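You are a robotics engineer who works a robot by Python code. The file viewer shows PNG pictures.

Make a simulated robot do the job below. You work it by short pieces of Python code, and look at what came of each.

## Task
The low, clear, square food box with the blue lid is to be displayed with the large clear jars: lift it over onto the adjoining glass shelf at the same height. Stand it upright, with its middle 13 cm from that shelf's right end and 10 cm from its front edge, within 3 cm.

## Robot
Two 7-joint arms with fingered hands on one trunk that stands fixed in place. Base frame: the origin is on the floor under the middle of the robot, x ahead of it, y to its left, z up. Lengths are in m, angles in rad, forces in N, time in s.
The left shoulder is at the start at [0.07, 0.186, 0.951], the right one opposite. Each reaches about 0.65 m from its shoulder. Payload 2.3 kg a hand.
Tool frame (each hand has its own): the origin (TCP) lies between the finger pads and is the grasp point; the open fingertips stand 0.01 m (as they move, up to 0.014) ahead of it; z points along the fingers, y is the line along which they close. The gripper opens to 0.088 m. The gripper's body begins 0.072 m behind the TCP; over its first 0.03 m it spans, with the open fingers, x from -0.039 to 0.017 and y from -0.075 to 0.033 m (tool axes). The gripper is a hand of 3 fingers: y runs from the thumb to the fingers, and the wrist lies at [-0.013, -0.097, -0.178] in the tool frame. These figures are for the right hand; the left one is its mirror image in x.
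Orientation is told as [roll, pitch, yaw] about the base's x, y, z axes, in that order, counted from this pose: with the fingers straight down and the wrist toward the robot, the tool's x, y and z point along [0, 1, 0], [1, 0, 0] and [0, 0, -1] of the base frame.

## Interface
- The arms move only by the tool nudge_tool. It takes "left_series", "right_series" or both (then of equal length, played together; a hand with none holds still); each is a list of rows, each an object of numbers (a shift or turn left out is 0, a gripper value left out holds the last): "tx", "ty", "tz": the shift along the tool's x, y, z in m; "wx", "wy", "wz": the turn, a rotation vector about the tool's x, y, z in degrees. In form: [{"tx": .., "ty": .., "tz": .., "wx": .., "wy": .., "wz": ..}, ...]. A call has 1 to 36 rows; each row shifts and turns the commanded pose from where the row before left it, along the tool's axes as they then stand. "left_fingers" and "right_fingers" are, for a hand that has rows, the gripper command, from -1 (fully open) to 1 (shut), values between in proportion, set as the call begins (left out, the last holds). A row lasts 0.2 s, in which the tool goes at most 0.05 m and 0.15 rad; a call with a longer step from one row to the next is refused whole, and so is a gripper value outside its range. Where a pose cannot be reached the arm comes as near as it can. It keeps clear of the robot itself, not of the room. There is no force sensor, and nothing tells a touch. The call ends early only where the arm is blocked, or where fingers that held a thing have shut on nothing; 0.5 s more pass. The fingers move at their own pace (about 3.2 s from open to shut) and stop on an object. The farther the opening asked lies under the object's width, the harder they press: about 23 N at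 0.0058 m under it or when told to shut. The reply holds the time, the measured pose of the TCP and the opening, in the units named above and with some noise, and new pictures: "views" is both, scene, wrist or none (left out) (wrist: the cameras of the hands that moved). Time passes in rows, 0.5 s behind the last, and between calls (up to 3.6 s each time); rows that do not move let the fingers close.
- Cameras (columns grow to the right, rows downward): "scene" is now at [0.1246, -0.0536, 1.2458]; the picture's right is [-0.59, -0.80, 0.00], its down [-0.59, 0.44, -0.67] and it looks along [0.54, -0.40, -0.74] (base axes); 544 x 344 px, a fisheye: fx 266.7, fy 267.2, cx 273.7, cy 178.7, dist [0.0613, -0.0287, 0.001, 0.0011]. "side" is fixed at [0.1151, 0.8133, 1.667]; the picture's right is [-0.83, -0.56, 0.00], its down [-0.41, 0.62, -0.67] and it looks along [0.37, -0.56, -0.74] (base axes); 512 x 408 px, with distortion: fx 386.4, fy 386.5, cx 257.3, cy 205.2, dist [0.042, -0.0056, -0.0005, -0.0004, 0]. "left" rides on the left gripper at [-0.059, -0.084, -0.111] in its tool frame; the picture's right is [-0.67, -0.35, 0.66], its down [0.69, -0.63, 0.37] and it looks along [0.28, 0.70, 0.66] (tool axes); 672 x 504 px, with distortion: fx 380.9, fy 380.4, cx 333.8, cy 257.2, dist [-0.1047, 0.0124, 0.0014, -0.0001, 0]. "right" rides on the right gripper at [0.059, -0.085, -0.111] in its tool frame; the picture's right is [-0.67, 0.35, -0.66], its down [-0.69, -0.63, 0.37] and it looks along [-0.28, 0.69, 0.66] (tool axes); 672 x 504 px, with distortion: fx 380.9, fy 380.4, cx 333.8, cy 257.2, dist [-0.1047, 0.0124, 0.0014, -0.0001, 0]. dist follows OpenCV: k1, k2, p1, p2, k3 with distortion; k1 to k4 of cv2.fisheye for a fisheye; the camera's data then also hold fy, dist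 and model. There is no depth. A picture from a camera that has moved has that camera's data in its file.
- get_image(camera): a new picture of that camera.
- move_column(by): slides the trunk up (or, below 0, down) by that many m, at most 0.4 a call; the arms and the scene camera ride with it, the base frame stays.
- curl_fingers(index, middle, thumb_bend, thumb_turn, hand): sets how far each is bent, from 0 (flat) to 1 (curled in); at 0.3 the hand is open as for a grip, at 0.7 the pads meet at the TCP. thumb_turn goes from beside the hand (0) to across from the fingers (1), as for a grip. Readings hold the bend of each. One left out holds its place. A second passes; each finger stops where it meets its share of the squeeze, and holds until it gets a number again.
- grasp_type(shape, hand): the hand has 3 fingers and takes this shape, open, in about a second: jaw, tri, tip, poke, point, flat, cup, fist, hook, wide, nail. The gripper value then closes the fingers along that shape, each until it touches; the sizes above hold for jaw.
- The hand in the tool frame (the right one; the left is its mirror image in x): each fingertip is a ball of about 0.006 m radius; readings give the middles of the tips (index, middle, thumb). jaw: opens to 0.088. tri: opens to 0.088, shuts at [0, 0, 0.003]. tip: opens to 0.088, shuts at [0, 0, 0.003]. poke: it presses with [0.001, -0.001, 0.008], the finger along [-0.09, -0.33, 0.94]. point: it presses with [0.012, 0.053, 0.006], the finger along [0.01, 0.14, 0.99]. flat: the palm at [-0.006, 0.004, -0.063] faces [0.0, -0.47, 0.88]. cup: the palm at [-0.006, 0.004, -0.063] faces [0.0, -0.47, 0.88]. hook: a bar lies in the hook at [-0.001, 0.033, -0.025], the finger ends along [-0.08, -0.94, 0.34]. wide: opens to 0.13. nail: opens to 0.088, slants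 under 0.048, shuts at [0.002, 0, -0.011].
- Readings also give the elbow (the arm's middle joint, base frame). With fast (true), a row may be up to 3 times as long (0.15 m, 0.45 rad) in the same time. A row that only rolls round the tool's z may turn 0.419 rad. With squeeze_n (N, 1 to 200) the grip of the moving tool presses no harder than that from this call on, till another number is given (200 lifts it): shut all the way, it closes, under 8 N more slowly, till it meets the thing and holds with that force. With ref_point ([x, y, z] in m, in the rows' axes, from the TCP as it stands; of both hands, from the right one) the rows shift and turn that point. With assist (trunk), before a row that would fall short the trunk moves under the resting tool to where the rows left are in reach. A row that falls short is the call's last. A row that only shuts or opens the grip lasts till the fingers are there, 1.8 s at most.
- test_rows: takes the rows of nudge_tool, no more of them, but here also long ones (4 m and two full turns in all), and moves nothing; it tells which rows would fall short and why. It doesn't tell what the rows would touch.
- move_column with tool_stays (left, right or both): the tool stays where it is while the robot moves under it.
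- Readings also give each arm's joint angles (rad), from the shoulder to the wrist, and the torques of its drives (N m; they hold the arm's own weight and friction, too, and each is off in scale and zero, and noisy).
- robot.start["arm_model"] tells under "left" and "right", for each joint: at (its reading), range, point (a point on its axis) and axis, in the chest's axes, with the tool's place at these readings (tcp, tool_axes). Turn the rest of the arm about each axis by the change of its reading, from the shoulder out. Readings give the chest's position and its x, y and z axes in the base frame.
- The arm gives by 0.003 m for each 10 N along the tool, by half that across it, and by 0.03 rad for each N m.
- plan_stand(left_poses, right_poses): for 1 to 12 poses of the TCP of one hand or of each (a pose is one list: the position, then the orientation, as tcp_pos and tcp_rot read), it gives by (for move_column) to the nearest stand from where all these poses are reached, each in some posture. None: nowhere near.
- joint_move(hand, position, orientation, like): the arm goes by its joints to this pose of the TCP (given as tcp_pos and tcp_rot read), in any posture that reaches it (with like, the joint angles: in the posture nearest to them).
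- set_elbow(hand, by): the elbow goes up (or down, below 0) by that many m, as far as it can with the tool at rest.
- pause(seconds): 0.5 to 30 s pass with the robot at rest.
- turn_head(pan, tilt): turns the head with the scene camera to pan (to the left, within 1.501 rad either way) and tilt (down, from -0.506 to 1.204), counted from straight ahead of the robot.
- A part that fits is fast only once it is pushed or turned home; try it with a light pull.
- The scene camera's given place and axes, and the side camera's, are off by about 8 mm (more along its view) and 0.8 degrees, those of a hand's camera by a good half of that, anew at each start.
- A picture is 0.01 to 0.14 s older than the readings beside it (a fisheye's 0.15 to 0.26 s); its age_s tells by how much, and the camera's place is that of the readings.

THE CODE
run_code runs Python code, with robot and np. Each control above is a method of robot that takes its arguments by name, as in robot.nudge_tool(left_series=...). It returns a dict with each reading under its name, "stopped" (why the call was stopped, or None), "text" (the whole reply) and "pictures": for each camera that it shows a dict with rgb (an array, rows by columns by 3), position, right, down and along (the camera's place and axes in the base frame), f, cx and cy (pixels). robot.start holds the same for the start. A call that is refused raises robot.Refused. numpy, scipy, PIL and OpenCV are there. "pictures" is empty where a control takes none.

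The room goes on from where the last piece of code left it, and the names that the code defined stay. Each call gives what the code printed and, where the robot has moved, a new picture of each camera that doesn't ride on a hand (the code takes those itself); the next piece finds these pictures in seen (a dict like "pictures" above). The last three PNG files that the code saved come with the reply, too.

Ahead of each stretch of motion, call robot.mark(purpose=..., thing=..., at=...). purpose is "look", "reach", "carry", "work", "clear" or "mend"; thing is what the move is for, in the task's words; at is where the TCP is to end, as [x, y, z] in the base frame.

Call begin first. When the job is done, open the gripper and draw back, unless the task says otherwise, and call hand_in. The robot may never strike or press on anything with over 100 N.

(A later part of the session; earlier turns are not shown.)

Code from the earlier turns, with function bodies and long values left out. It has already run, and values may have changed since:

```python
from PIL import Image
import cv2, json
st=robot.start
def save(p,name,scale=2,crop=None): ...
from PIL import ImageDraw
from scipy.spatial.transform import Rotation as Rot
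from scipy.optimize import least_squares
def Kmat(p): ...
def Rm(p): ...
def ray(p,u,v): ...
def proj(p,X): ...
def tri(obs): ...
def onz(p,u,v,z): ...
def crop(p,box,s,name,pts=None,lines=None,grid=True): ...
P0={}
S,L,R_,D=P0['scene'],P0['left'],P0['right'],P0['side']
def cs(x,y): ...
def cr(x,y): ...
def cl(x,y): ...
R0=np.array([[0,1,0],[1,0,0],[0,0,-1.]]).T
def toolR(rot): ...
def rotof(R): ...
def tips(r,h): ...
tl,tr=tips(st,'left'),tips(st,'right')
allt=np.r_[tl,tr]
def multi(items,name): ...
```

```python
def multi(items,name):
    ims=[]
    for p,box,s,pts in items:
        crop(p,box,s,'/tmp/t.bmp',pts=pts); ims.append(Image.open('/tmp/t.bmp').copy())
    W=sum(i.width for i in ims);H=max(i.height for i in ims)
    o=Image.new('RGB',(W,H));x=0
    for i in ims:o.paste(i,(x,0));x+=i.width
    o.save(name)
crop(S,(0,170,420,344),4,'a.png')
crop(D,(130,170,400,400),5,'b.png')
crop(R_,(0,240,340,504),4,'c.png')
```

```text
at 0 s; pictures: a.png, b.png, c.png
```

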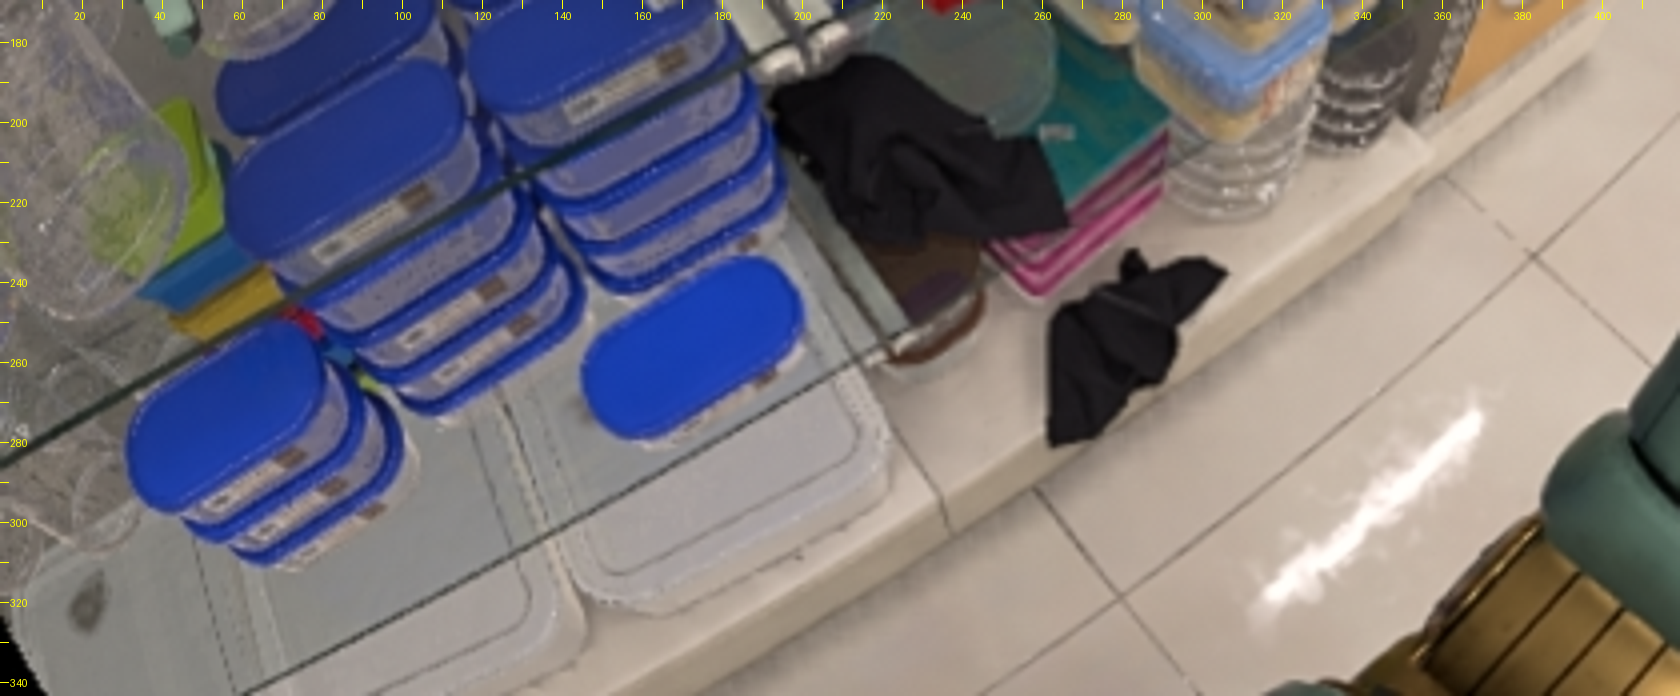

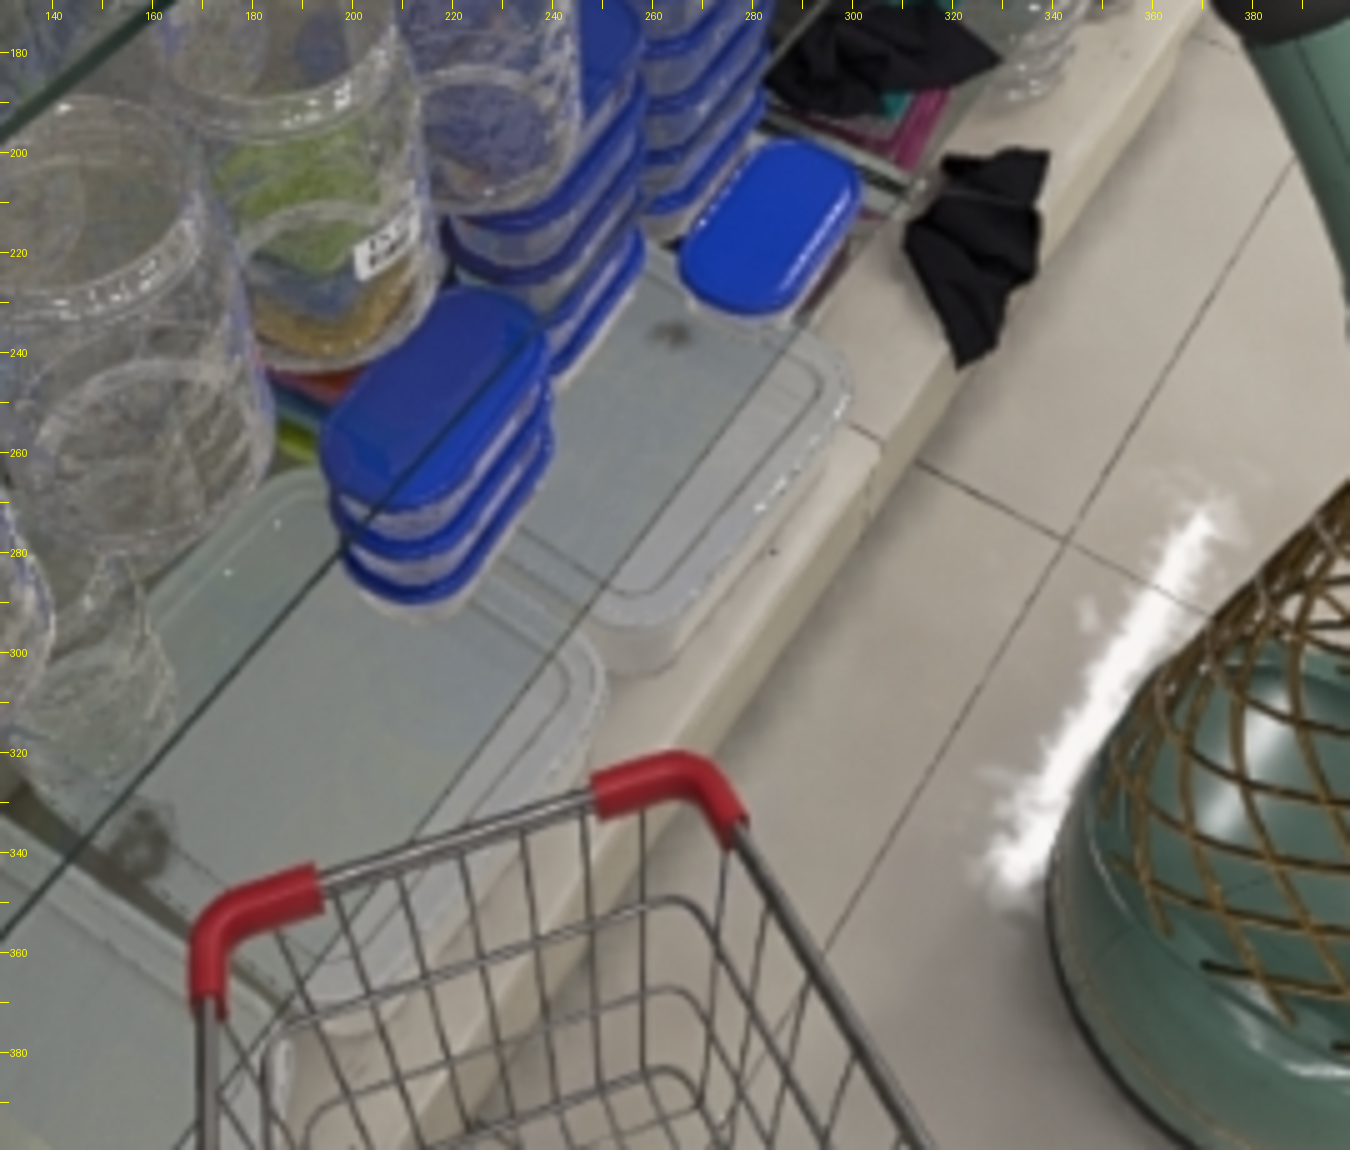

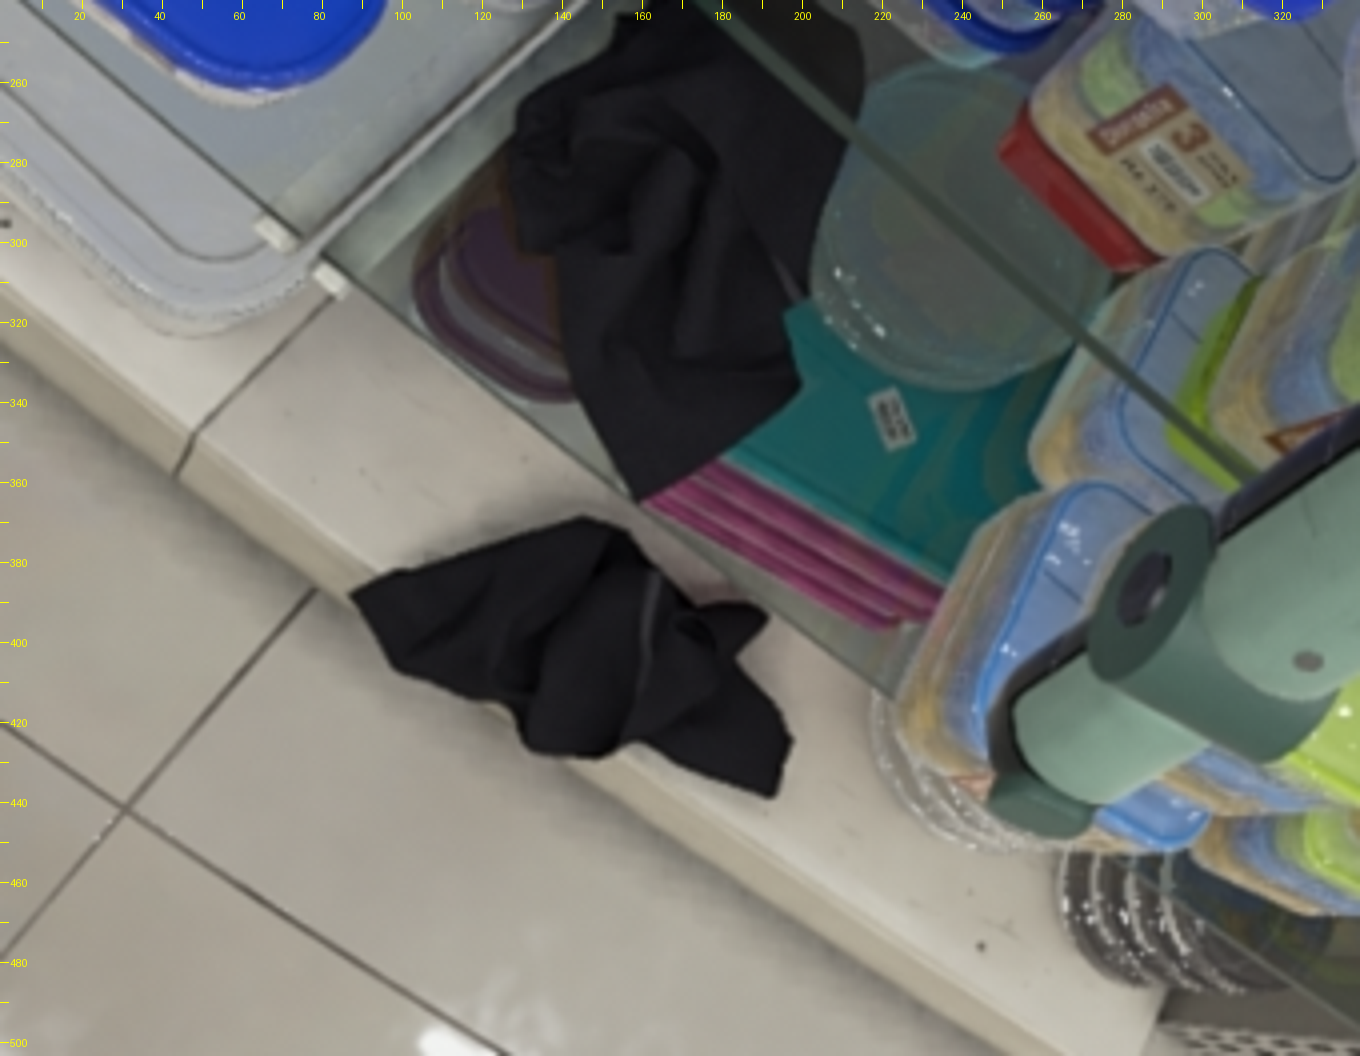

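```python
def mk(c,x0,y0,s): return lambda x,y:(c,x0+x/s-.5,y0+y/s-.5)
s1=mk('scene',120,0,6); r1=mk('right',90,0,4); l1=mk('left',390,0,4); d1=mk('side',220,0,7)
s2=mk('scene',0,170,4); d2=mk('side',130,170,5); r2=mk('right',0,240,4); l0=mk('left',0,0,2)
sl=mk('scene',10,100,8); sr=mk('scene',260-70,30,8); lf=mk('left',270,200,3); rf=mk('right',230-180,190,3)
dl=mk('side',280,85,10); dr=mk('side',365-65,30,10)
pts={
'floor':[s2(1124,597),d2(1064,541),r2(127,809)],
'cl1':[s2(1051,446),d2(959,368),r2(352,595)],
'cl2':[s2(1228,272),d2(1049,151),r2(775,798)],
'spot':[s2(799,557),d2(773,551),r2(5,223),l0(1242,776)],
'cl3':[s2(1070,227),d2(1001,61),r2(639,503)],
'pj':[s2(941,497),d2(884,441),r2(195,435)],
'stain':[s2(87,607),d2(143,848),l0(641,955)],
'lab':[s1(288,1009),l1(631,654),d1(407,1015)],
'labc1':[s1(245,1014),r1(322,561),l1(565,683)],
'labc2':[s1(263,1039),r1(292,583),l1(610,712)],
'lclip':[s1(448,1113),r1(122,785),d1(706,1003)],
'rclip':[s1(522,1072),r1(218,868),d1(735,968)],
'uclip':[s1(385,342),r1(805,75),d1(820,457)],
'teal':[s2(1056,132),r2(892,419)],
'jarlab':[d2(385,250),l0(402,943)],
'lbr':[s1(403,1100),r1(124,750),l1(1084,790)],
'bj':[s1(158,606),r1(830,335),l1(148,188)],
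'slot':[s1(135,531),r1(899,259),l1(74,97)],
'tab':[s1(531,760),r1(644,746),l1(1062,125)],
}
known=[(tl[0],[sl(312,265),lf(158,138)],1.5),(tl[1],[sl(249,305),lf(101,200),dl(128,305)],1.5),(tl[2],[sl(277,612),dl(494,408)],2),(tl[2],[lf(440,762)],5),
(tr[0],[sr(657,262),rf(902,122),dr(762,314)],1.5),(tr[1],[sr(722,248),rf(956,185)],1.5),(tr[2],[sr(1085,472),dr(1110,400)],2),(tr[2],[rf(640,705)],5)]
mir=[([lf(170,681),sl(159,393)],[rf(899,604)]),([lf(241,719),sl(183,453)],[rf(831,646)]),([lf(367,654)],[rf(707,590),sr(1035,363)])]
cams=['scene','side','left','right']
def adj(p,x):
    q=dict(p); M=Rm(p)
    q['position']=p['position']+M.T@x[:3]
    M2=Rot.from_rotvec(x[3:]).as_matrix().T@M
    q['right'],q['down'],q['along']=M2
    return q
names=list(pts)
X0=[tri([(P0[c],u,v) for c,u,v in pts[n]])[0] for n in names]
RL,RR=toolR(st['left_tcp_rot']),toolR(st['right_tcp_rot'])
def res(x,verbose=False):
    C={c:adj(P0[c],x[6*i:6*i+6]) for i,c in enumerate(cams)}
    r=[]
    for i,c in enumerate(cams):
        k=1 if i<2 else .6
        r+=list(x[6*i:6*i+3]/(np.array([.006,.006,.009])*k))+list(x[6*i+3:6*i+6]/(np.radians(.7)*k))
    X=x[24:].reshape(-1,3)
    for n,Xi in zip(names,X):
        e=[proj(C[c],Xi)[0]-[u,v] for c,u,v in pts[n]]
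        if verbose: print(n,Xi.round(4),np.round(e,1).tolist())
        r+=list(np.ravel(e)/.6)
    r.append(X[0][2]/.002)
    for Xi,ob,sg in known:
        e=[proj(C[c],Xi)[0]-[u,v] for c,u,v in ob]; r+=list(np.ravel(e)/sg)
        if verbose: print('k',np.round(e,1).tolist())
    for Xi,(lo,ro) in zip(X[len(names):],mir):
        e=[proj(C[c],st['left_tcp_pos']+RL@(Xi*[-1,1,1]))[0]-[u,v] for c,u,v in lo]+[proj(C[c],st['right_tcp_pos']+RR@Xi)[0]-[u,v] for c,u,v in ro]
        r+=list(np.ravel(e)/1.5)
        if verbose: print('m',Xi.round(4),np.round(e,1).tolist())
    return np.array(r)
x0=np.r_[np.zeros(24),np.ravel(X0),[0,-.055,-.03]*3]
sol=least_squares(res,x0,loss='soft_l1',x_scale=.01)
res(sol.x,True)
CAL={c:sol.x[6*i:6*i+6] for i,c in enumerate(cams)}
for c in cams: print(c,(CAL[c][:3]*1000).round(1),np.degrees(CAL[c][3:]).round(2))
C0={c:adj(P0[c],CAL[c]) for c in cams}
```

```text
floor [ 3.229e-01 -2.668e-01 -2.000e-04] [[-0.8, -0.1], [0.2, -0.1], [0.0, 0.2]]
cl1 [ 0.469  -0.2771  0.1671] [[0.0, 0.3], [-0.2, -0.2], [0.0, 0.1]]
cl2 [ 0.5107 -0.5587  0.1926] [[0.2, 0.0], [0.1, 0.0], [-0.0, -0.1]]
spot [0.5063 0.0054 0.189 ] [[0.2, 0.3], [0.4, -0.1], [-0.0, 0.1], [-0.3, -0.2]]
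cl3 [ 0.5002 -0.3234  0.5226] [[0.0, 0.2], [0.2, 0.0], [0.1, -0.1]]
pj [ 0.4827 -0.15    0.1866] [[0.2, -0.0], [-0.1, -0.0], [-0.1, -0.1]]
stain [0.6306 0.5762 0.5281] [[0.4, -0.5], [-0.1, 0.0], [-0.0, 0.3]]
lab [ 0.6433 -0.1148  0.7986] [[-0.1, -0.1], [0.0, -0.0], [0.0, 0.2]]
labc1 [ 0.6529 -0.0979  0.7967] [[-0.0, 0.2], [0.5, -0.3], [0.2, 0.3]]
labc2 [ 0.6353 -0.0986  0.7966] [[-0.4, 0.0], [0.0, 0.1], [0.1, -0.0]]
lclip [ 0.4944 -0.1339  0.8597] [[-0.2, -0.6], [-0.1, 0.2], [-0.1, 0.1]]
rclip [ 0.4956 -0.1643  0.8595] [[0.3, -0.6], [-0.2, 0.0], [-0.4, 0.2]]
uclip [ 0.4943 -0.1648  1.1173] [[-0.3, -0.3], [-0.1, 0.1], [0.1, -0.1]]
teal [ 0.673  -0.4326  0.3837] [[0.0, 0.0], [-0.0, -0.0]]
jarlab [0.5515 0.3797 0.9445] [[-0.1, -0.1], [0.0, 0.1]]
lbr [ 0.5033 -0.1262  0.8577] [[2.3, 1.1], [-0.6, -0.1], [-0.2, -0.9]]
bj [ 0.8956 -0.1491  0.8623] [[0.0, 0.6], [0.1, -0.1], [0.0, -0.1]]
slot [ 0.9002 -0.1484  0.9078] [[-0.5, -0.3], [-0.1, 0.2], [0.0, -0.0]]
tab [ 0.5805 -0.2187  0.9154] [[-0.3, 0.0], [0.6, -0.2], [0.2, 0.3]]
k [[0.4, 0.3], [-0.6, 1.0]]
k [[0.5, -0.3], [0.9, -0.7], [-0.0, 0.1]]
k [[0.8, 0.3], [0.3, 0.2]]
k [[-2.5, -1.6]]
k [[0.3, 0.2], [0.3, 0.2], [0.7, 0.2]]
k [[0.2, 0.3], [1.1, 0.5]]
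k [[0.1, 0.4], [0.4, 0.0]]
k [[1.3, -0.9]]
m [ 0.0004 -0.0435 -0.0359] [[-0.1, -0.0], [-0.4, -0.1], [-0.2, 0.0]]
m [-0.0002 -0.0463 -0.0274] [[-0.2, -0.0], [-0.3, -0.0], [-0.3, -0.0]]
m [ 0.0085 -0.0445 -0.0174] [[-0.1, 0.2], [-0.0, -0.2], [-0.0, 0.1]]
scene [ -7.4  -5.8 -11.3] [ 0.12  1.42 -0.44]
side [-2.6  0.9 -1. ] [0.03 0.31 0.27]
left [-2.2  0.7  2.2] [-0.2  -0.44  0.26]
right [-1.3  8.  -4.1] [0.16 0.24 0.14]
at 0 s; pictures: none, as the robot has not moved
```

```python
def rrect(cx,cy,z,a,b,r,yaw,n=10):
    o=[]
    for k,(sx,sy) in enumerate([(1,1),(-1,1),(-1,-1),(1,-1)]):
        for t in np.linspace(k*np.pi/2,(k+1)*np.pi/2,n):
            o.append([sx*(a/2-r)+r*np.cos(t),sy*(b/2-r)+r*np.sin(t)])
    o=np.array(o+[o[0]]);c,s=np.cos(yaw),np.sin(yaw)
    o=o@np.array([[c,s],[-s,c]])+[cx,cy]
    return np.c_[o,np.full(len(o),z)]
sil={'right':[r1(*q) for q in [(765,433),(800,443),(850,492),(950,590),(1040,685),(1068,730),(1068,765),(1040,835),(1005,915),(975,965),(935,981),(890,966),(800,885),(720,808),(590,685),(570,635),(585,590),(650,522),(730,448)]],
'scene':[s1(*q) for q in [(293,640),(310,607),(400,570),(500,527),(575,509),(615,520),(680,562),(740,603),(753,635),(735,665),(650,703),(580,735),(450,787),(400,775),(350,730),(300,675)]],
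'left':[l1(*q) for q in [(510,5),(470,55),(458,95),(475,145),(520,170),(650,203),(780,236),(850,247),(920,232),(990,195)]],
'side':[d1(*q) for q in [(352,700),(365,668),(410,620),(460,572),(500,560),(560,574),(615,592),(660,735),(585,787),(440,750),(375,727)]]}
def lidres(x,C,sil):
    cx,cy,z,a,b,r,yaw,h=x
    M=np.r_[rrect(cx,cy,z,a-.003,b-.003,r-.0015,yaw),rrect(cx,cy,z-.002,a,b,r,yaw),rrect(cx,cy,z-h,a,b,r,yaw)]
    o=[]
    for c,ob in sil.items():
        hull=cv2.convexHull(proj(C[c],M).astype(np.float32),returnPoints=False).ravel()
        H=proj(C[c],M)[hull]
        e=np.roll(H,-1,0)-H; n=np.c_[e[:,1],-e[:,0]]; n/=np.linalg.norm(n,axis=1)[:,None]+1e-12
        if np.sum(n*(H-H.mean(0)))<0:n=-n
        for _,u,v in ob: o.append(np.max(np.sum(n*([u,v]-H),1)))
    return np.array(o)
f=least_squares(lidres,[.64,-.26,.925,.12,.15,.02,0,.012],args=(C0,sil),x_scale=.01)
print(f.x.round(4),np.degrees(f.x[6]),np.std(f.fun))
LID=f.x
cx,cy,z,a,b,r,yaw,h=LID
ZS=.864
lines=[rrect(cx,cy,z,a,b,r,yaw),rrect(cx,cy,z-h,a,b,r,yaw),rrect(cx,cy,ZS,a-.02,b-.02,r-.005,yaw),np.linspace([.5,-.7,ZS],[.5,.5,ZS],60),np.linspace([.5,-.146,ZS],[.9,-.146,ZS],20)]
crop(C0['scene'],(120,0,300,210),6,'a.png',lines=lines)
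crop(C0['right'],(90,0,400,280),4,'b.png',lines=lines)
crop(C0['left'],(390,0,672,260),4,'c.png',lines=lines[:3]+[np.linspace([.5,-.2,ZS],[.5,.5,ZS],60),lines[4]])
```

```text
[ 0.6587 -0.2518  0.9246  0.1471  0.1579  0.0282  0.0687  0.0106] 3.938117100225523 0.38233027161351185
at 0 s; pictures: a.png, b.png, c.png
```

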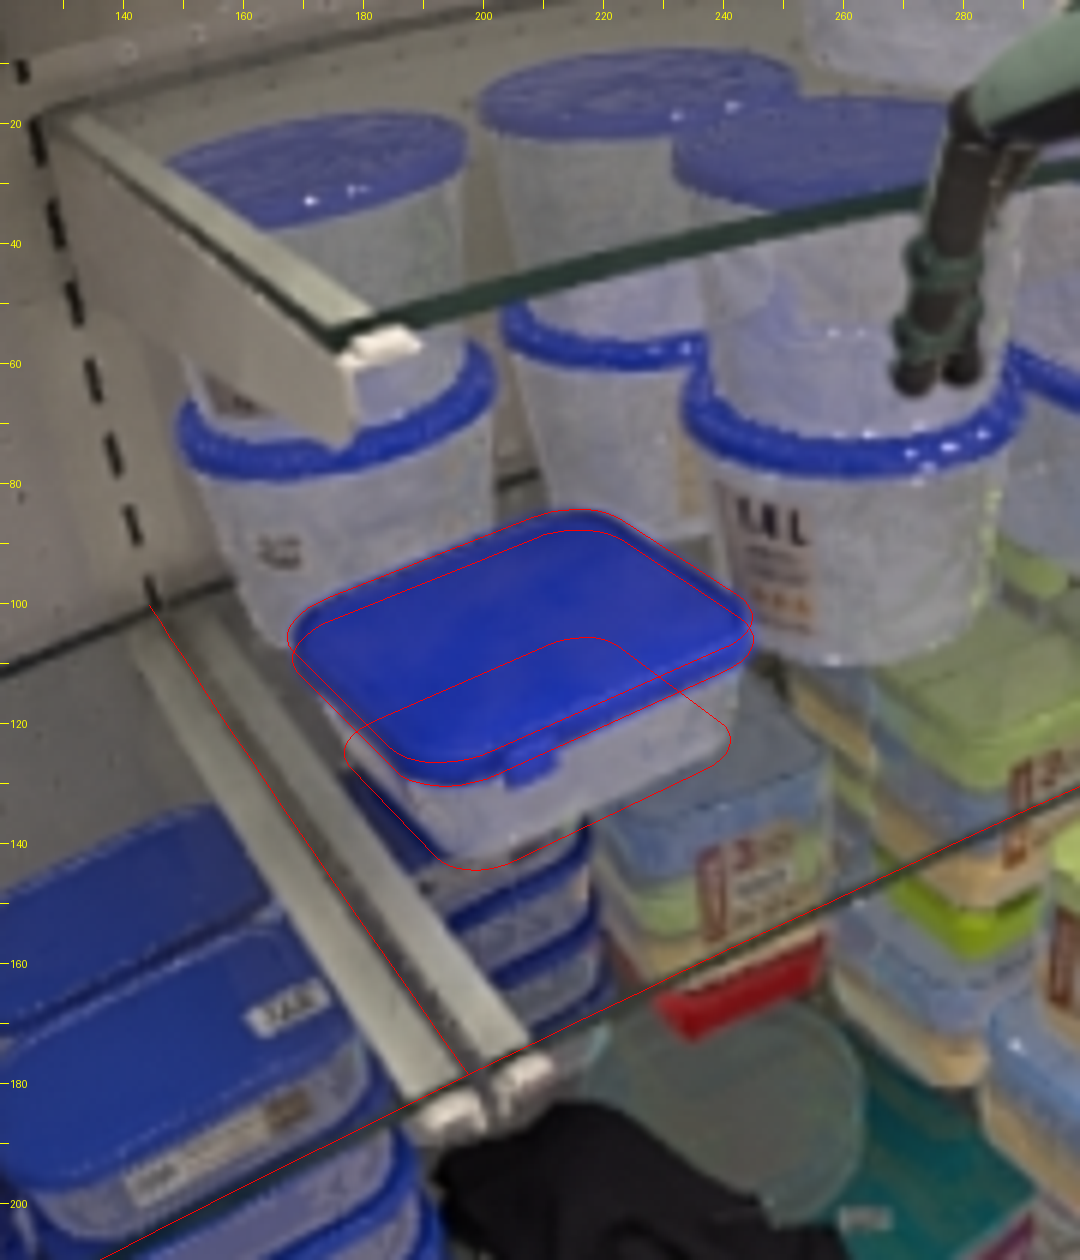

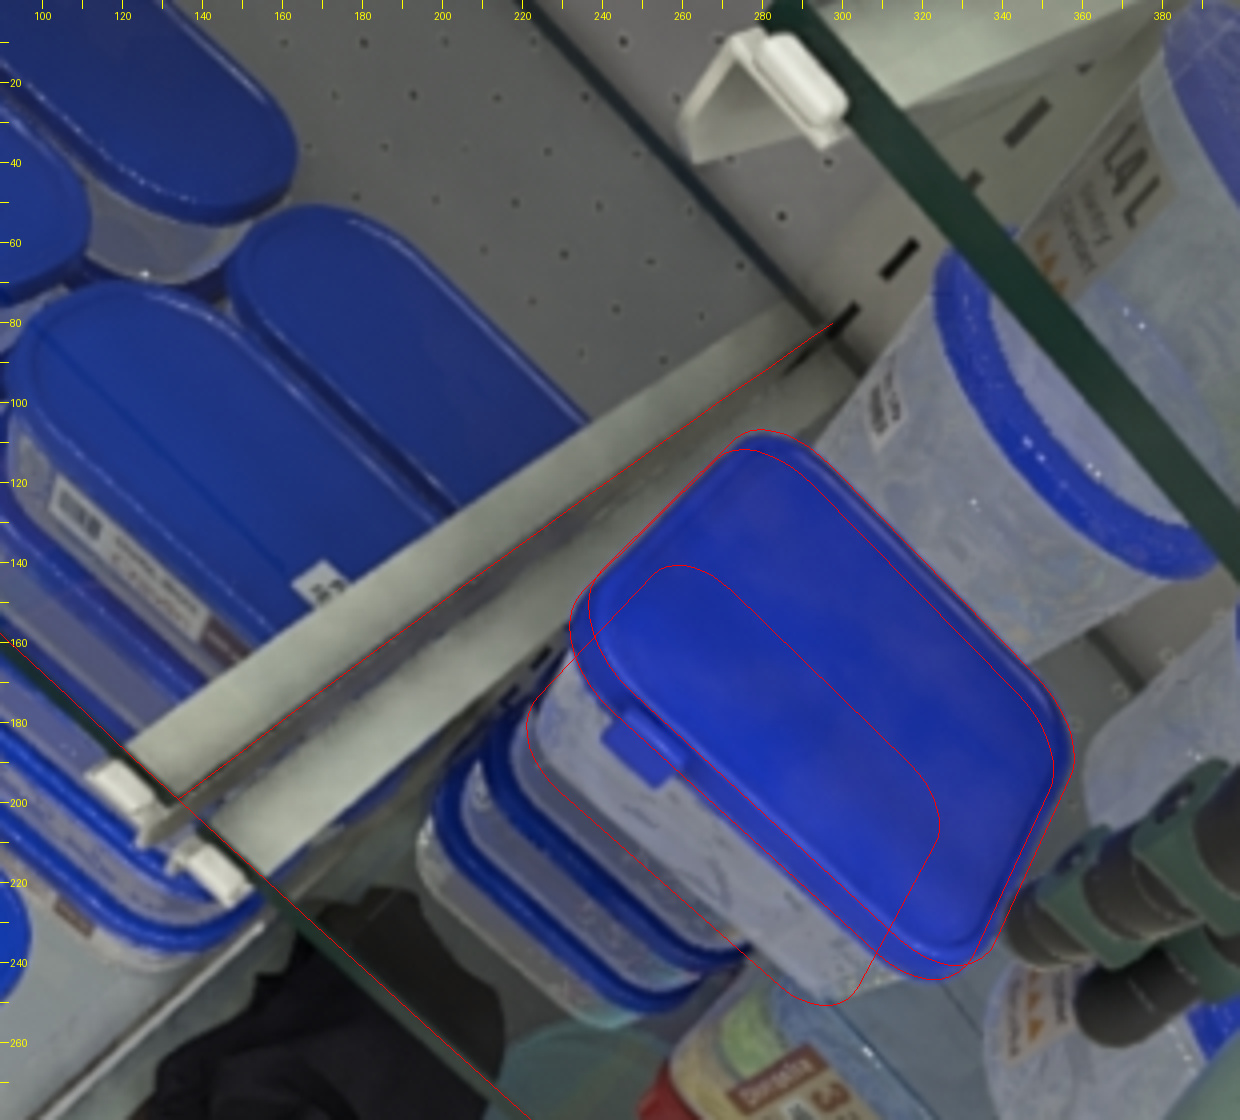

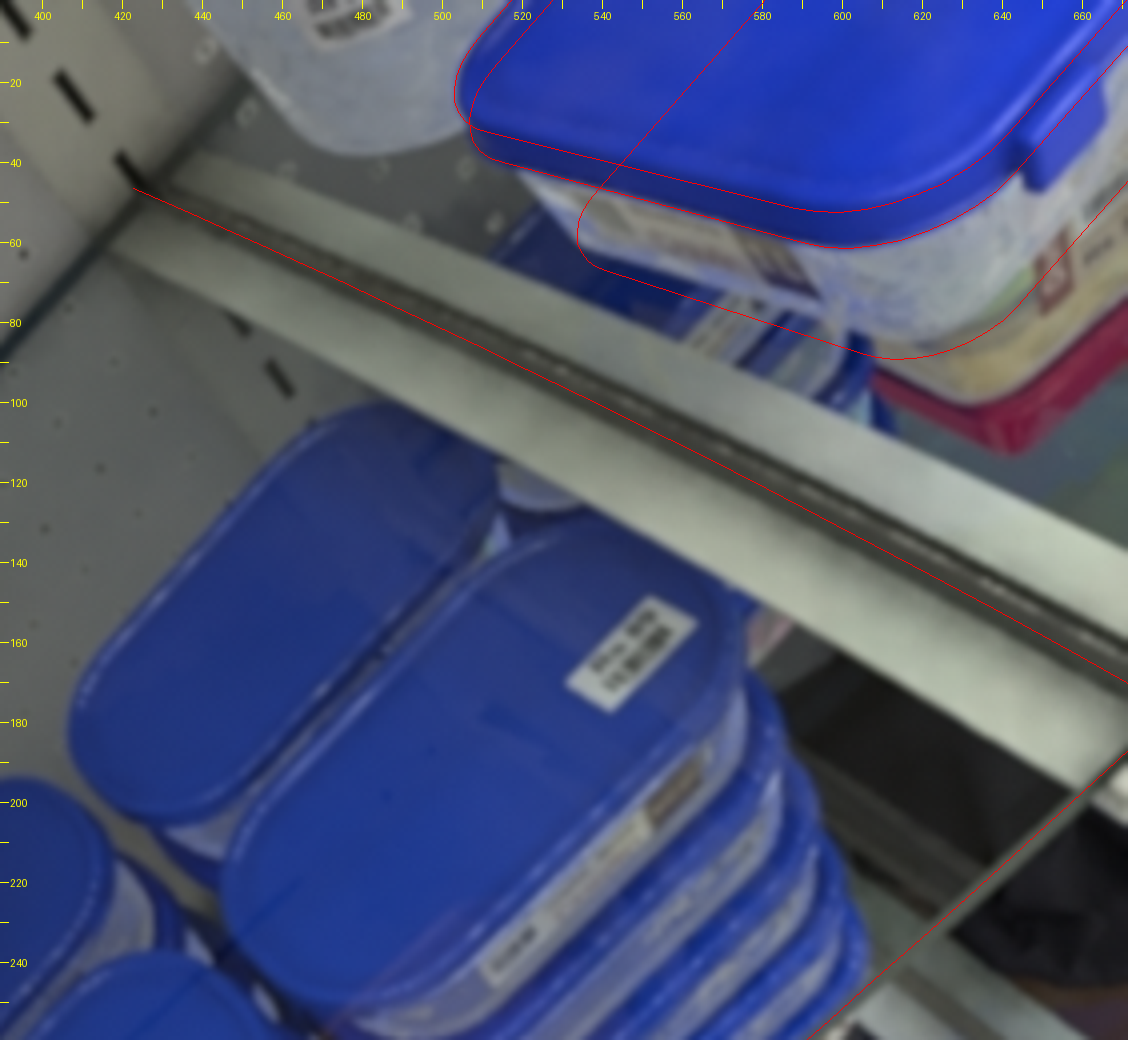

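```python
def circ(cx,cy,z,r,n=48):
    t=np.linspace(0,2*np.pi,n); return np.c_[cx+r*np.cos(t),cy+r*np.sin(t),np.full(n,z)]
def hullres(M,C,sil):
    o=[]
    for c,ob in sil.items():
        Q=proj(C[c],M);H=Q[cv2.convexHull(Q.astype(np.float32),returnPoints=False).ravel()]
        e=np.roll(H,-1,0)-H; n=np.c_[e[:,1],-e[:,0]]; n/=np.linalg.norm(n,axis=1)[:,None]+1e-12
        if np.sum(n*(H-H.mean(0)))<0:n=-n
        for _,u,v in ob: o.append(np.max(np.sum(n*([u,v]-H),1)))
    return np.array(o)
# box body
bs={'right':[r1(*q) for q in [(562,665),(540,712),(545,745),(620,820),(720,912),(790,982),(830,997),(880,987)]],
'scene':[s1(*q) for q in [(335,725),(355,760),(400,812),(445,850),(485,855),(560,825),(650,783),(725,742),(738,700)]],
'left':[l1(*q) for q in [(535,190),(580,240),(680,278),(780,305),(900,342)]]}
cx,cy,z,a,b,r,yaw,h=LID
fb=least_squares(lambda x:hullres(np.r_[rrect(cx,cy,z-h,a-2*x[0],b-2*x[0],r-x[0]*.7,yaw),rrect(cx,cy,ZS,a-2*x[1],b-2*x[1],x[2],yaw)],C0,bs),[.006,.013,.02],x_scale=.01)
print('body insets',fb.x,np.std(fb.fun))
# front canister: lid ring + body
lid_s={'scene':[s1(*q) for q in [(683,410),(700,445),(760,472),(840,481),(930,470),(1000,442),(1026,405)]]}
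bod_s={'scene':[s1(*q) for q in [(706,490),(716,560),(780,655),(850,666),(920,652),(975,615),(995,540),(1006,470)]],'right':[rf(*q) for q in [(862,185),(858,220),(872,275),(900,320),(935,355)]]}
def cres(x): return np.r_[hullres(np.r_[circ(x[0],x[1],x[2],x[3]),circ(x[0],x[1],x[2]+.011,x[3])],C0,lid_s),hullres(np.r_[circ(x[0],x[1],x[2],x[4]),circ(x[0],x[1],ZS,x[5])],C0,bod_s)]
fc=least_squares(cres,[.66,-.42,.97,.065,.06,.05],x_scale=.01);print('canister',fc.x.round(4),np.std(fc.fun))
CAN=fc.x
# top view mosaics at shelf height
def topview(p,z,x0=.4,x1=.95,y0=-.6,y1=.5,s=1000):
    xs=np.arange(x1,x0,-1/s);ys=np.arange(y1,y0,-1/s)
    X,Y=np.meshgrid(xs,ys,indexing='ij');Pts=np.c_[X.ravel(),Y.ravel(),np.full(X.size,z)]
    q=proj(p,Pts).astype(np.float32).reshape(*X.shape,2)
    im=cv2.remap(p['rgb'],q[...,0],q[...,1],cv2.INTER_CUBIC)
    im=Image.fromarray(im);d=ImageDraw.Draw(im)
    for x in np.arange(np.ceil(x0*10)/10,x1,.1): d.line([(0,(x1-x)*s),(im.width,(x1-x)*s)],fill=(255,255,0));d.text((2,(x1-x)*s),'%.1f'%x,fill='red')
    for y in np.arange(np.ceil(y0*10)/10,y1,.1): d.line([((y1-y)*s,0),((y1-y)*s,im.height)],fill=(255,255,0));d.text(((y1-y)*s,2),'%.1f'%y,fill='red')
    return im
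topview(C0['scene'],ZS).save('a.png');topview(C0['side'],ZS).save('b.png');topview(C0['left'],ZS).save('c.png')
print(tri([(C0['side'],*d1(833,190)[1:]),(C0['side'],*d1(833,190)[1:])]) if 0 else '')
d=ray(C0['side'],*d1(833,190)[1:]);print('left upper clip',C0['side']['position']+d*(-.134-C0['side']['position'][1])/d[1])
```

```text
body insets [0.00156454 0.01549713 0.01194103] 0.8070999619460604
canister [ 0.6748 -0.4285  0.964   0.0749  0.0717  0.0607] 0.4126335464043683

left upper clip [ 0.49470321 -0.134       1.232719  ]
at 0 s; pictures: a.png, b.png, c.png
```

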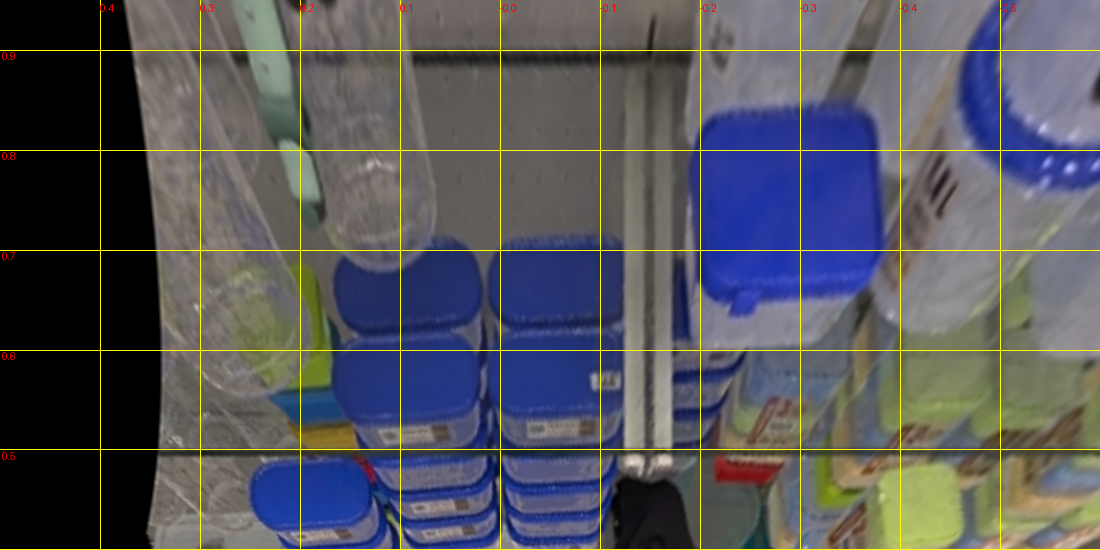

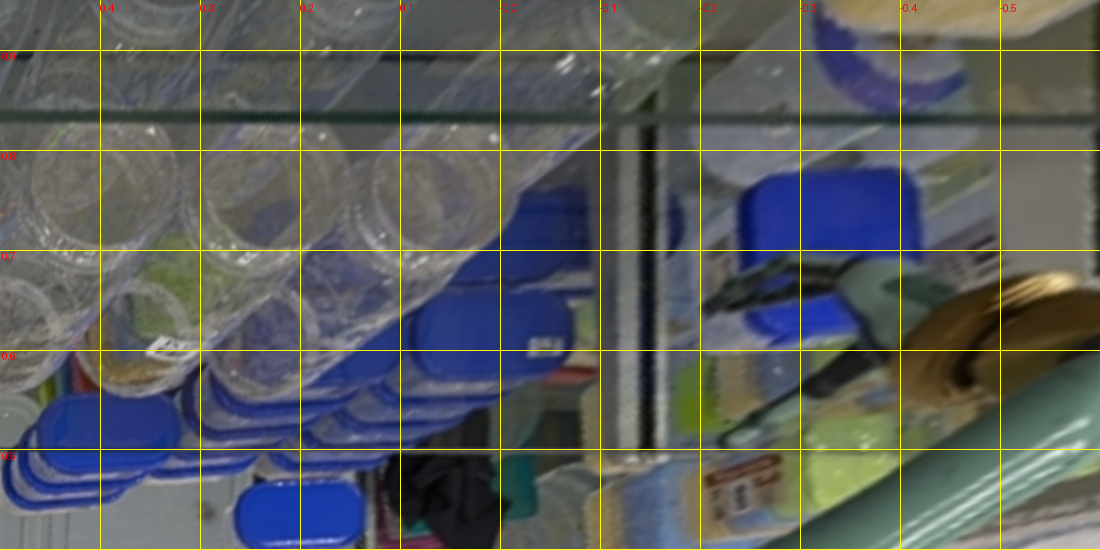

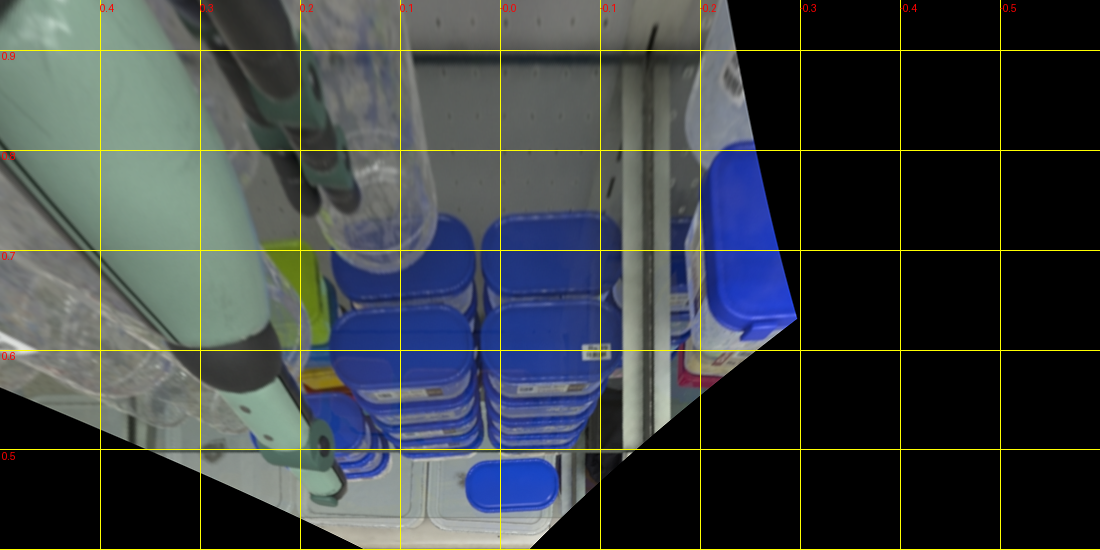

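```python
AM=st['arm_model']
def fk(h,q,r=st,full=False):
    m=AM[h];Rr=np.eye(3);t=np.zeros(3);P=[]
    for i in range(7):
        p=np.array(m['point'][i]);ax=np.array(m['axis'][i]);ax=ax/np.linalg.norm(ax)
        P.append(Rr@p+t)
        Ri=Rot.from_rotvec(ax*(q[i]-m['at'][i])).as_matrix()
        t=t+Rr@(p-Ri@p);Rr=Rr@Ri
    Cc=np.array(r['chest axes']).T;cp=np.array(r['chest position'])
    pos=cp+Cc@(Rr@np.array(m['tcp'])+t);Rt=Cc@Rr@np.array(m['tool_axes']).T
    if full:return pos,Rt,cp+np.array(P)@Cc.T
    return pos,Rt
def ik(h,pos,Rt,q0,r=st,w=.002):
    rg=np.array(AM[h]['range'])
    def f(q):
        p,Rr=fk(h,q,r);return np.r_[p-pos,.2*Rot.from_matrix(Rr@Rt.T).as_rotvec(),w*(q-q0)]
    s=least_squares(f,np.clip(q0,rg[:,0]+1e-3,rg[:,1]-1e-3),bounds=(rg[:,0],rg[:,1]))
    return s.x,np.linalg.norm(s.fun[:6])
for h in ['left','right']:
    q=np.array(st[h+'_joint angles']);p,Rr,P=fk(h,q,full=True);print(h,p.round(4),P[1].round(4),P[5].round(4),(Rr.T@(P[5]-p)).round(4))
    for q4 in [.035,.1,.2,.3,.4,.5,.6,.8]:
        q[3]=q4;P=fk(h,q,full=True)[2];print(q4,round(np.linalg.norm(P[5]-P[1]),4),end='; ')
    print()
WR={'right':np.array([-.013,-.097,-.178]),'left':np.array([.013,-.097,-.178])}
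def handR(h,head,pitch,roll=0):
    # finger direction heading / pitch down (deg); palm faces the other hand; roll>0 turns the palm downward
    f_t=np.array([0,.882,.471]);n_t=np.array([0,-.471,.882]);f_t/=np.linalg.norm(f_t);n_t/=np.linalg.norm(n_t)
    sg=1 if h=='right' else -1
    f=np.array([1.,0,0]);n=np.array([0,sg*np.cos(np.radians(roll)),-np.sin(np.radians(roll))])
    B=np.c_[f,n,np.cross(f,n)]@np.c_[f_t,n_t,np.cross(f_t,n_t)].T
    return Rot.from_euler('yz',[pitch,head],degrees=True).as_matrix()@B
BX=np.array([LID[0],LID[1],0]);BR=Rot.from_euler('z',LID[6]).as_matrix()
def boxpt(u,v,z):return BX+BR@np.array([u,v,z])
tipT=np.array([0,.089,-.017])
for h,u,v,head in [('left',-.02,.079,-20),('left',-.03,.079,-20),('right',0,-.079,6),('right',-.01,-.079,8)]:
  for pitch in [10,15]:
    Rt=handR(h,head,pitch);pos=boxpt(u,v,.895)-Rt@tipT;W=pos+Rt@WR[h];sh=fk(h,st[h+'_joint angles'],full=True)[2][1]
    print(h,u,pitch,pos.round(3),rotof(Rt).round(2),'wrist',W.round(3),np.linalg.norm(W-sh).round(4))
    print('   ',robot.plan_stand(**{h+'_poses':[list(map(float,np.r_[pos,rotof(Rt)]))]})['text'])
```

```text
left [0.4473 0.0589 1.088 ] [0.0699 0.1847 0.9509] [0.3497 0.0717 1.2655] [ 0.0127 -0.0969 -0.1779]
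0.035 0.4408; 0.1 0.4418; 0.2 0.4425; 0.3 0.442; 0.4 0.4405; 0.5 0.4378; 0.6 0.4341; 0.8 0.4233; 
right [ 0.3613 -0.2696  1.1112] [ 0.0699 -0.1872  0.9509] [ 0.264  -0.2821  1.2887] [-0.0127 -0.0968 -0.1778]
0.035 0.4407; 0.1 0.4417; 0.2 0.4424; 0.3 0.4419; 0.4 0.4404; 0.5 0.4377; 0.6 0.434; 0.8 0.4232; 
left -0.02 10 [ 0.549 -0.204  0.907] [-1.49  0.15  0.15] wrist [ 0.428 -0.042  0.924] 0.4243
    by: None
left -0.02 15 [ 0.55  -0.205  0.913] [-1.45  0.23  0.16] wrist [ 0.431 -0.043  0.945] 0.4268
    by: None
left -0.03 10 [ 0.539 -0.205  0.907] [-1.49  0.15  0.15] wrist [ 0.418 -0.042  0.924] 0.4163
    by: 0.0
left -0.03 15 [ 0.54  -0.205  0.913] [-1.45  0.23  0.16] wrist [ 0.421 -0.043  0.945] 0.4188
    by: 0.0
right 0 10 [ 0.589 -0.281  0.907] [ 1.49  0.15 -0.39] wrist [ 0.433 -0.41   0.924] 0.4264
    by: None
right 0 15 [ 0.59  -0.281  0.913] [ 1.45  0.23 -0.4 ] wrist [ 0.436 -0.409  0.945] 0.4283
    by: None
right -0.01 10 [ 0.577 -0.285  0.907] [ 1.49  0.15 -0.36] wrist [ 0.426 -0.418  0.924] 0.425
    by: None
right -0.01 15 [ 0.579 -0.284  0.913] [ 1.45  0.23 -0.37] wrist [ 0.429 -0.418  0.945] 0.4268
    by: None
at 0 s; pictures: scene, side
```

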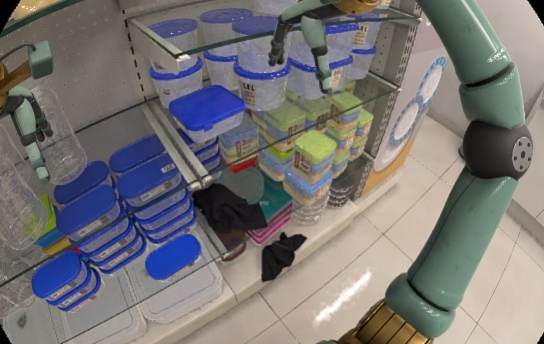

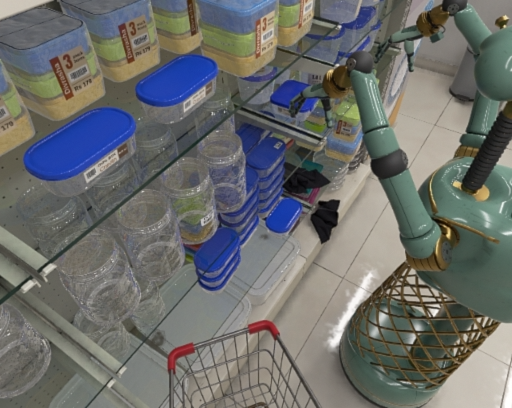

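```python
from scipy.spatial.transform import Slerp
def rows_from(poses):
    out=[]
    for (p0,Ra),(p1,Rb) in zip(poses[:-1],poses[1:]):
        t=Ra.T@(p1-p0);w=np.degrees(Rot.from_matrix(Ra.T@Rb).as_rotvec())
        out.append(dict(zip(['tx','ty','tz','wx','wy','wz'],map(float,np.r_[t,w]))))
    return out
def ease(n):
    t=np.linspace(0,1,n+1);return .5*t+.5*(3*t**2-2*t**3)
def seg(A,B,n,ref=np.zeros(3),ctrl=None,s=None):
    s=ease(n) if s is None else s
    sl_=Slerp([0,1],Rot.from_matrix([A[1],B[1]]));a=A[0]+A[1]@ref;b=B[0]+B[1]@ref
    c=(a+b)/2 if ctrl is None else np.array(ctrl)
    o=[]
    for t in np.clip(s,0,1):
        Rr=sl_(t).as_matrix();p=(1-t)**2*a+2*t*(1-t)*c+t*t*b;o.append((p-Rr@ref,Rr))
    return o
def pose(r,h):return np.array(r[h+'_tcp_pos']),toolR(r[h+'_tcp_rot'])
for h,u,v,head in [('left',-.02,.079,-20),('left',-.005,.079,-20),('right',0,-.079,6),('right',.01,-.079,5)]:
    Rt=handR(h,head,15);pos=boxpt(u,v,.895)-Rt@tipT
    pre=(pos+[-.1,.02 if h=='left' else -.01,.04],Rt)
    ps=seg(pose(st,h),pre,24,ref=WR[h])+seg(pre,(pos,Rt),8)[1:]
    t=robot.test_rows(**{h+'_series':rows_from(ps)});print(h,u,t['text'])
    q=np.array(st[h+'_joint angles'])
    for i,(p,Rr) in enumerate(ps):
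        q,e=ik(h,p,Rr,q)
        if i%4==0:print('   ',i,q.round(2),round(e,4),fk(h,q,full=True)[2][3].round(3),(p+Rr@tipT).round(3))
print(t.keys())
```

```text
left -0.02 every row is in reach
left fingertips at the last pose, as now bent (base frame): [[0.597, -0.199, 0.907], [0.595, -0.199, 0.893], [0.5, -0.213, 0.925]]
    0 [ 2.45 -0.04  1.35  0.49  1.88  1.68 -2.63] 0.0 [0.218 0.154 1.124] [0.541 0.058 1.102]
    4 [ 2.43  0.12  1.38  0.9   1.92  1.5  -2.25] 0.0 [0.223 0.189 1.122] [0.537 0.026 1.071]
    8 [ 2.37  0.2   1.39  1.21  1.91  1.23 -1.85] 0.0 [0.233 0.207 1.112] [ 0.533 -0.021  1.032]
    12 [ 2.29  0.21  1.35  1.44  1.77  0.9  -1.4 ] 0.0 [0.245 0.21  1.098] [ 0.531 -0.07   0.996]
    16 [ 2.21  0.17  1.28  1.57  1.39  0.62 -0.81] 0.0 [0.257 0.201 1.083] [ 0.531 -0.112  0.968]
    20 [ 1.98  0.14  1.39  1.63  0.81  0.65 -0.28] 0.0 [0.283 0.194 1.038] [ 0.532 -0.14   0.948]
    24 [ 1.78  0.11  1.49  1.63  0.48  0.72 -0.05] 0.0 [0.295 0.186 0.996] [ 0.533 -0.154  0.935]
    28 [ 1.72 -0.    1.42  1.29  0.51  0.48 -0.13] 0.0 [0.297 0.161 0.981] [ 0.583 -0.164  0.915]
    32 [ 1.73 -0.25  1.12  0.74  0.83  0.11 -0.22] 0.0001 [0.285 0.109 0.976] [ 0.633 -0.174  0.895]
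left -0.005 every row is in reach
left fingertips at the last pose, as now bent (base frame): [[0.612, -0.198, 0.907], [0.61, -0.198, 0.893], [0.515, -0.211, 0.925]]
    0 [ 2.45 -0.04  1.35  0.49  1.88  1.68 -2.63] 0.0 [0.218 0.154 1.124] [0.541 0.058 1.102]
    4 [ 2.43  0.11  1.38  0.88  1.92  1.5  -2.26] 0.0 [0.224 0.188 1.122] [0.539 0.026 1.071]
    8 [ 2.36  0.19  1.39  1.19  1.91  1.23 -1.87] 0.0 [0.235 0.205 1.11 ] [ 0.538 -0.021  1.032]
    12 [ 2.28  0.2   1.35  1.4   1.78  0.9  -1.44] 0.0 [0.247 0.208 1.095] [ 0.539 -0.069  0.996]
    16 [ 2.2   0.15  1.27  1.52  1.43  0.6  -0.88] 0.0 [0.26  0.198 1.08 ] [ 0.542 -0.111  0.968]
    20 [ 1.97  0.13  1.38  1.56  0.85  0.6  -0.34] 0.0 [0.284 0.191 1.036] [ 0.545 -0.139  0.948]
    24 [ 1.76  0.1   1.49  1.55  0.51  0.66 -0.11] 0.0 [0.296 0.185 0.992] [ 0.548 -0.153  0.935]
    28 [ 1.72 -0.03  1.41  1.18  0.58  0.41 -0.21] 0.0 [0.296 0.155 0.98 ] [ 0.598 -0.163  0.915]
    32 [ 1.76 -0.4   0.7   0.48  0.74 -0.11  0.29] 0.0007 [0.274 0.082 0.972] [ 0.648 -0.173  0.895]
right 0 every row is in reach
right fingertips at the last pose, as now bent (base frame): [[0.636, -0.297, 0.909], [0.634, -0.297, 0.895], [0.546, -0.261, 0.926]]
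    0 [ 2.96  0.66  0.83  1.08 -0.97 -1.65  0.24] 0.0 [ 0.12  -0.314  1.136] [ 0.454 -0.27   1.124]
    4 [ 2.97  0.8   0.81  1.28 -0.95 -1.51  0.44] 0.0 [ 0.116 -0.34   1.117] [ 0.466 -0.27   1.094]
    8 [ 2.95  0.98  0.76  1.48 -0.95 -1.3   0.65] 0.0 [ 0.113 -0.368  1.086] [ 0.484 -0.272  1.055]
    12 [ 2.89  1.16  0.7   1.61 -0.96 -1.06  0.82] 0.0 [ 0.113 -0.391  1.048] [ 0.506 -0.281  1.017]
    16 [ 2.77  1.3   0.67  1.63 -0.89 -0.82  0.86] 0.0 [ 0.114 -0.404  1.014] [ 0.53  -0.299  0.982]
    20 [ 2.57  1.37  0.7   1.57 -0.65 -0.63  0.74] 0.0 [ 0.118 -0.408  0.992] [ 0.55  -0.321  0.954]
    24 [ 2.34  1.38  0.8   1.49 -0.34 -0.55  0.53] 0.0 [ 0.124 -0.409  0.981] [ 0.564 -0.341  0.935]
    28 [ 1.99  1.15  0.99  1.2  -0.03 -0.57  0.26] 0.0 [ 0.176 -0.388  0.984] [ 0.614 -0.336  0.915]
    32 [ 1.73  0.86  1.11  0.71  0.12 -0.74  0.17] 0.0 [ 0.234 -0.347  0.967] [ 0.664 -0.331  0.895]
right 0.01 every row is in reach
right fingertips at the last pose, as now bent (base frame): [[0.647, -0.296, 0.909], [0.645, -0.296, 0.895], [0.557, -0.258, 0.926]]
    0 [ 2.96  0.66  0.83  1.08 -0.97 -1.65  0.24] 0.0 [ 0.12  -0.314  1.136] [ 0.454 -0.27   1.124]
    4 [ 2.96  0.8   0.81  1.28 -0.95 -1.51  0.44] 0.0 [ 0.116 -0.339  1.117] [ 0.467 -0.27   1.095]
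    8 [ 2.94  0.97  0.76  1.47 -0.95 -1.29  0.66] 0.0 [ 0.115 -0.367  1.087] [ 0.487 -0.272  1.056]
    12 [ 2.87  1.14  0.71  1.59 -0.96 -1.04  0.82] 0.0 [ 0.116 -0.389  1.051] [ 0.512 -0.281  1.017]
    16 [ 2.73  1.27  0.68  1.61 -0.88 -0.79  0.86] 0.0 [ 0.119 -0.401  1.019] [ 0.537 -0.298  0.983]
    20 [ 2.51  1.33  0.74  1.55 -0.64 -0.59  0.74] 0.0 [ 0.125 -0.406  0.997] [ 0.559 -0.32   0.955]
    24 [ 2.27  1.34  0.86  1.46 -0.32 -0.52  0.53] 0.0 [ 0.133 -0.406  0.984] [ 0.574 -0.34   0.935]
    28 [ 1.94  1.11  1.05  1.15 -0.05 -0.56  0.29] 0.0 [ 0.185 -0.384  0.983] [ 0.624 -0.335  0.915]
    32 [ 1.69  0.8   1.17  0.61  0.08 -0.75  0.2 ] 0.0 [ 0.244 -0.337  0.962] [ 0.674 -0.33   0.895]
dict_keys(['stopped', 'text', 'every row is in reach', 'right fingertips at the last pose, as now bent (base frame)', 'pictures'])
at 0 s; pictures: scene, side
```

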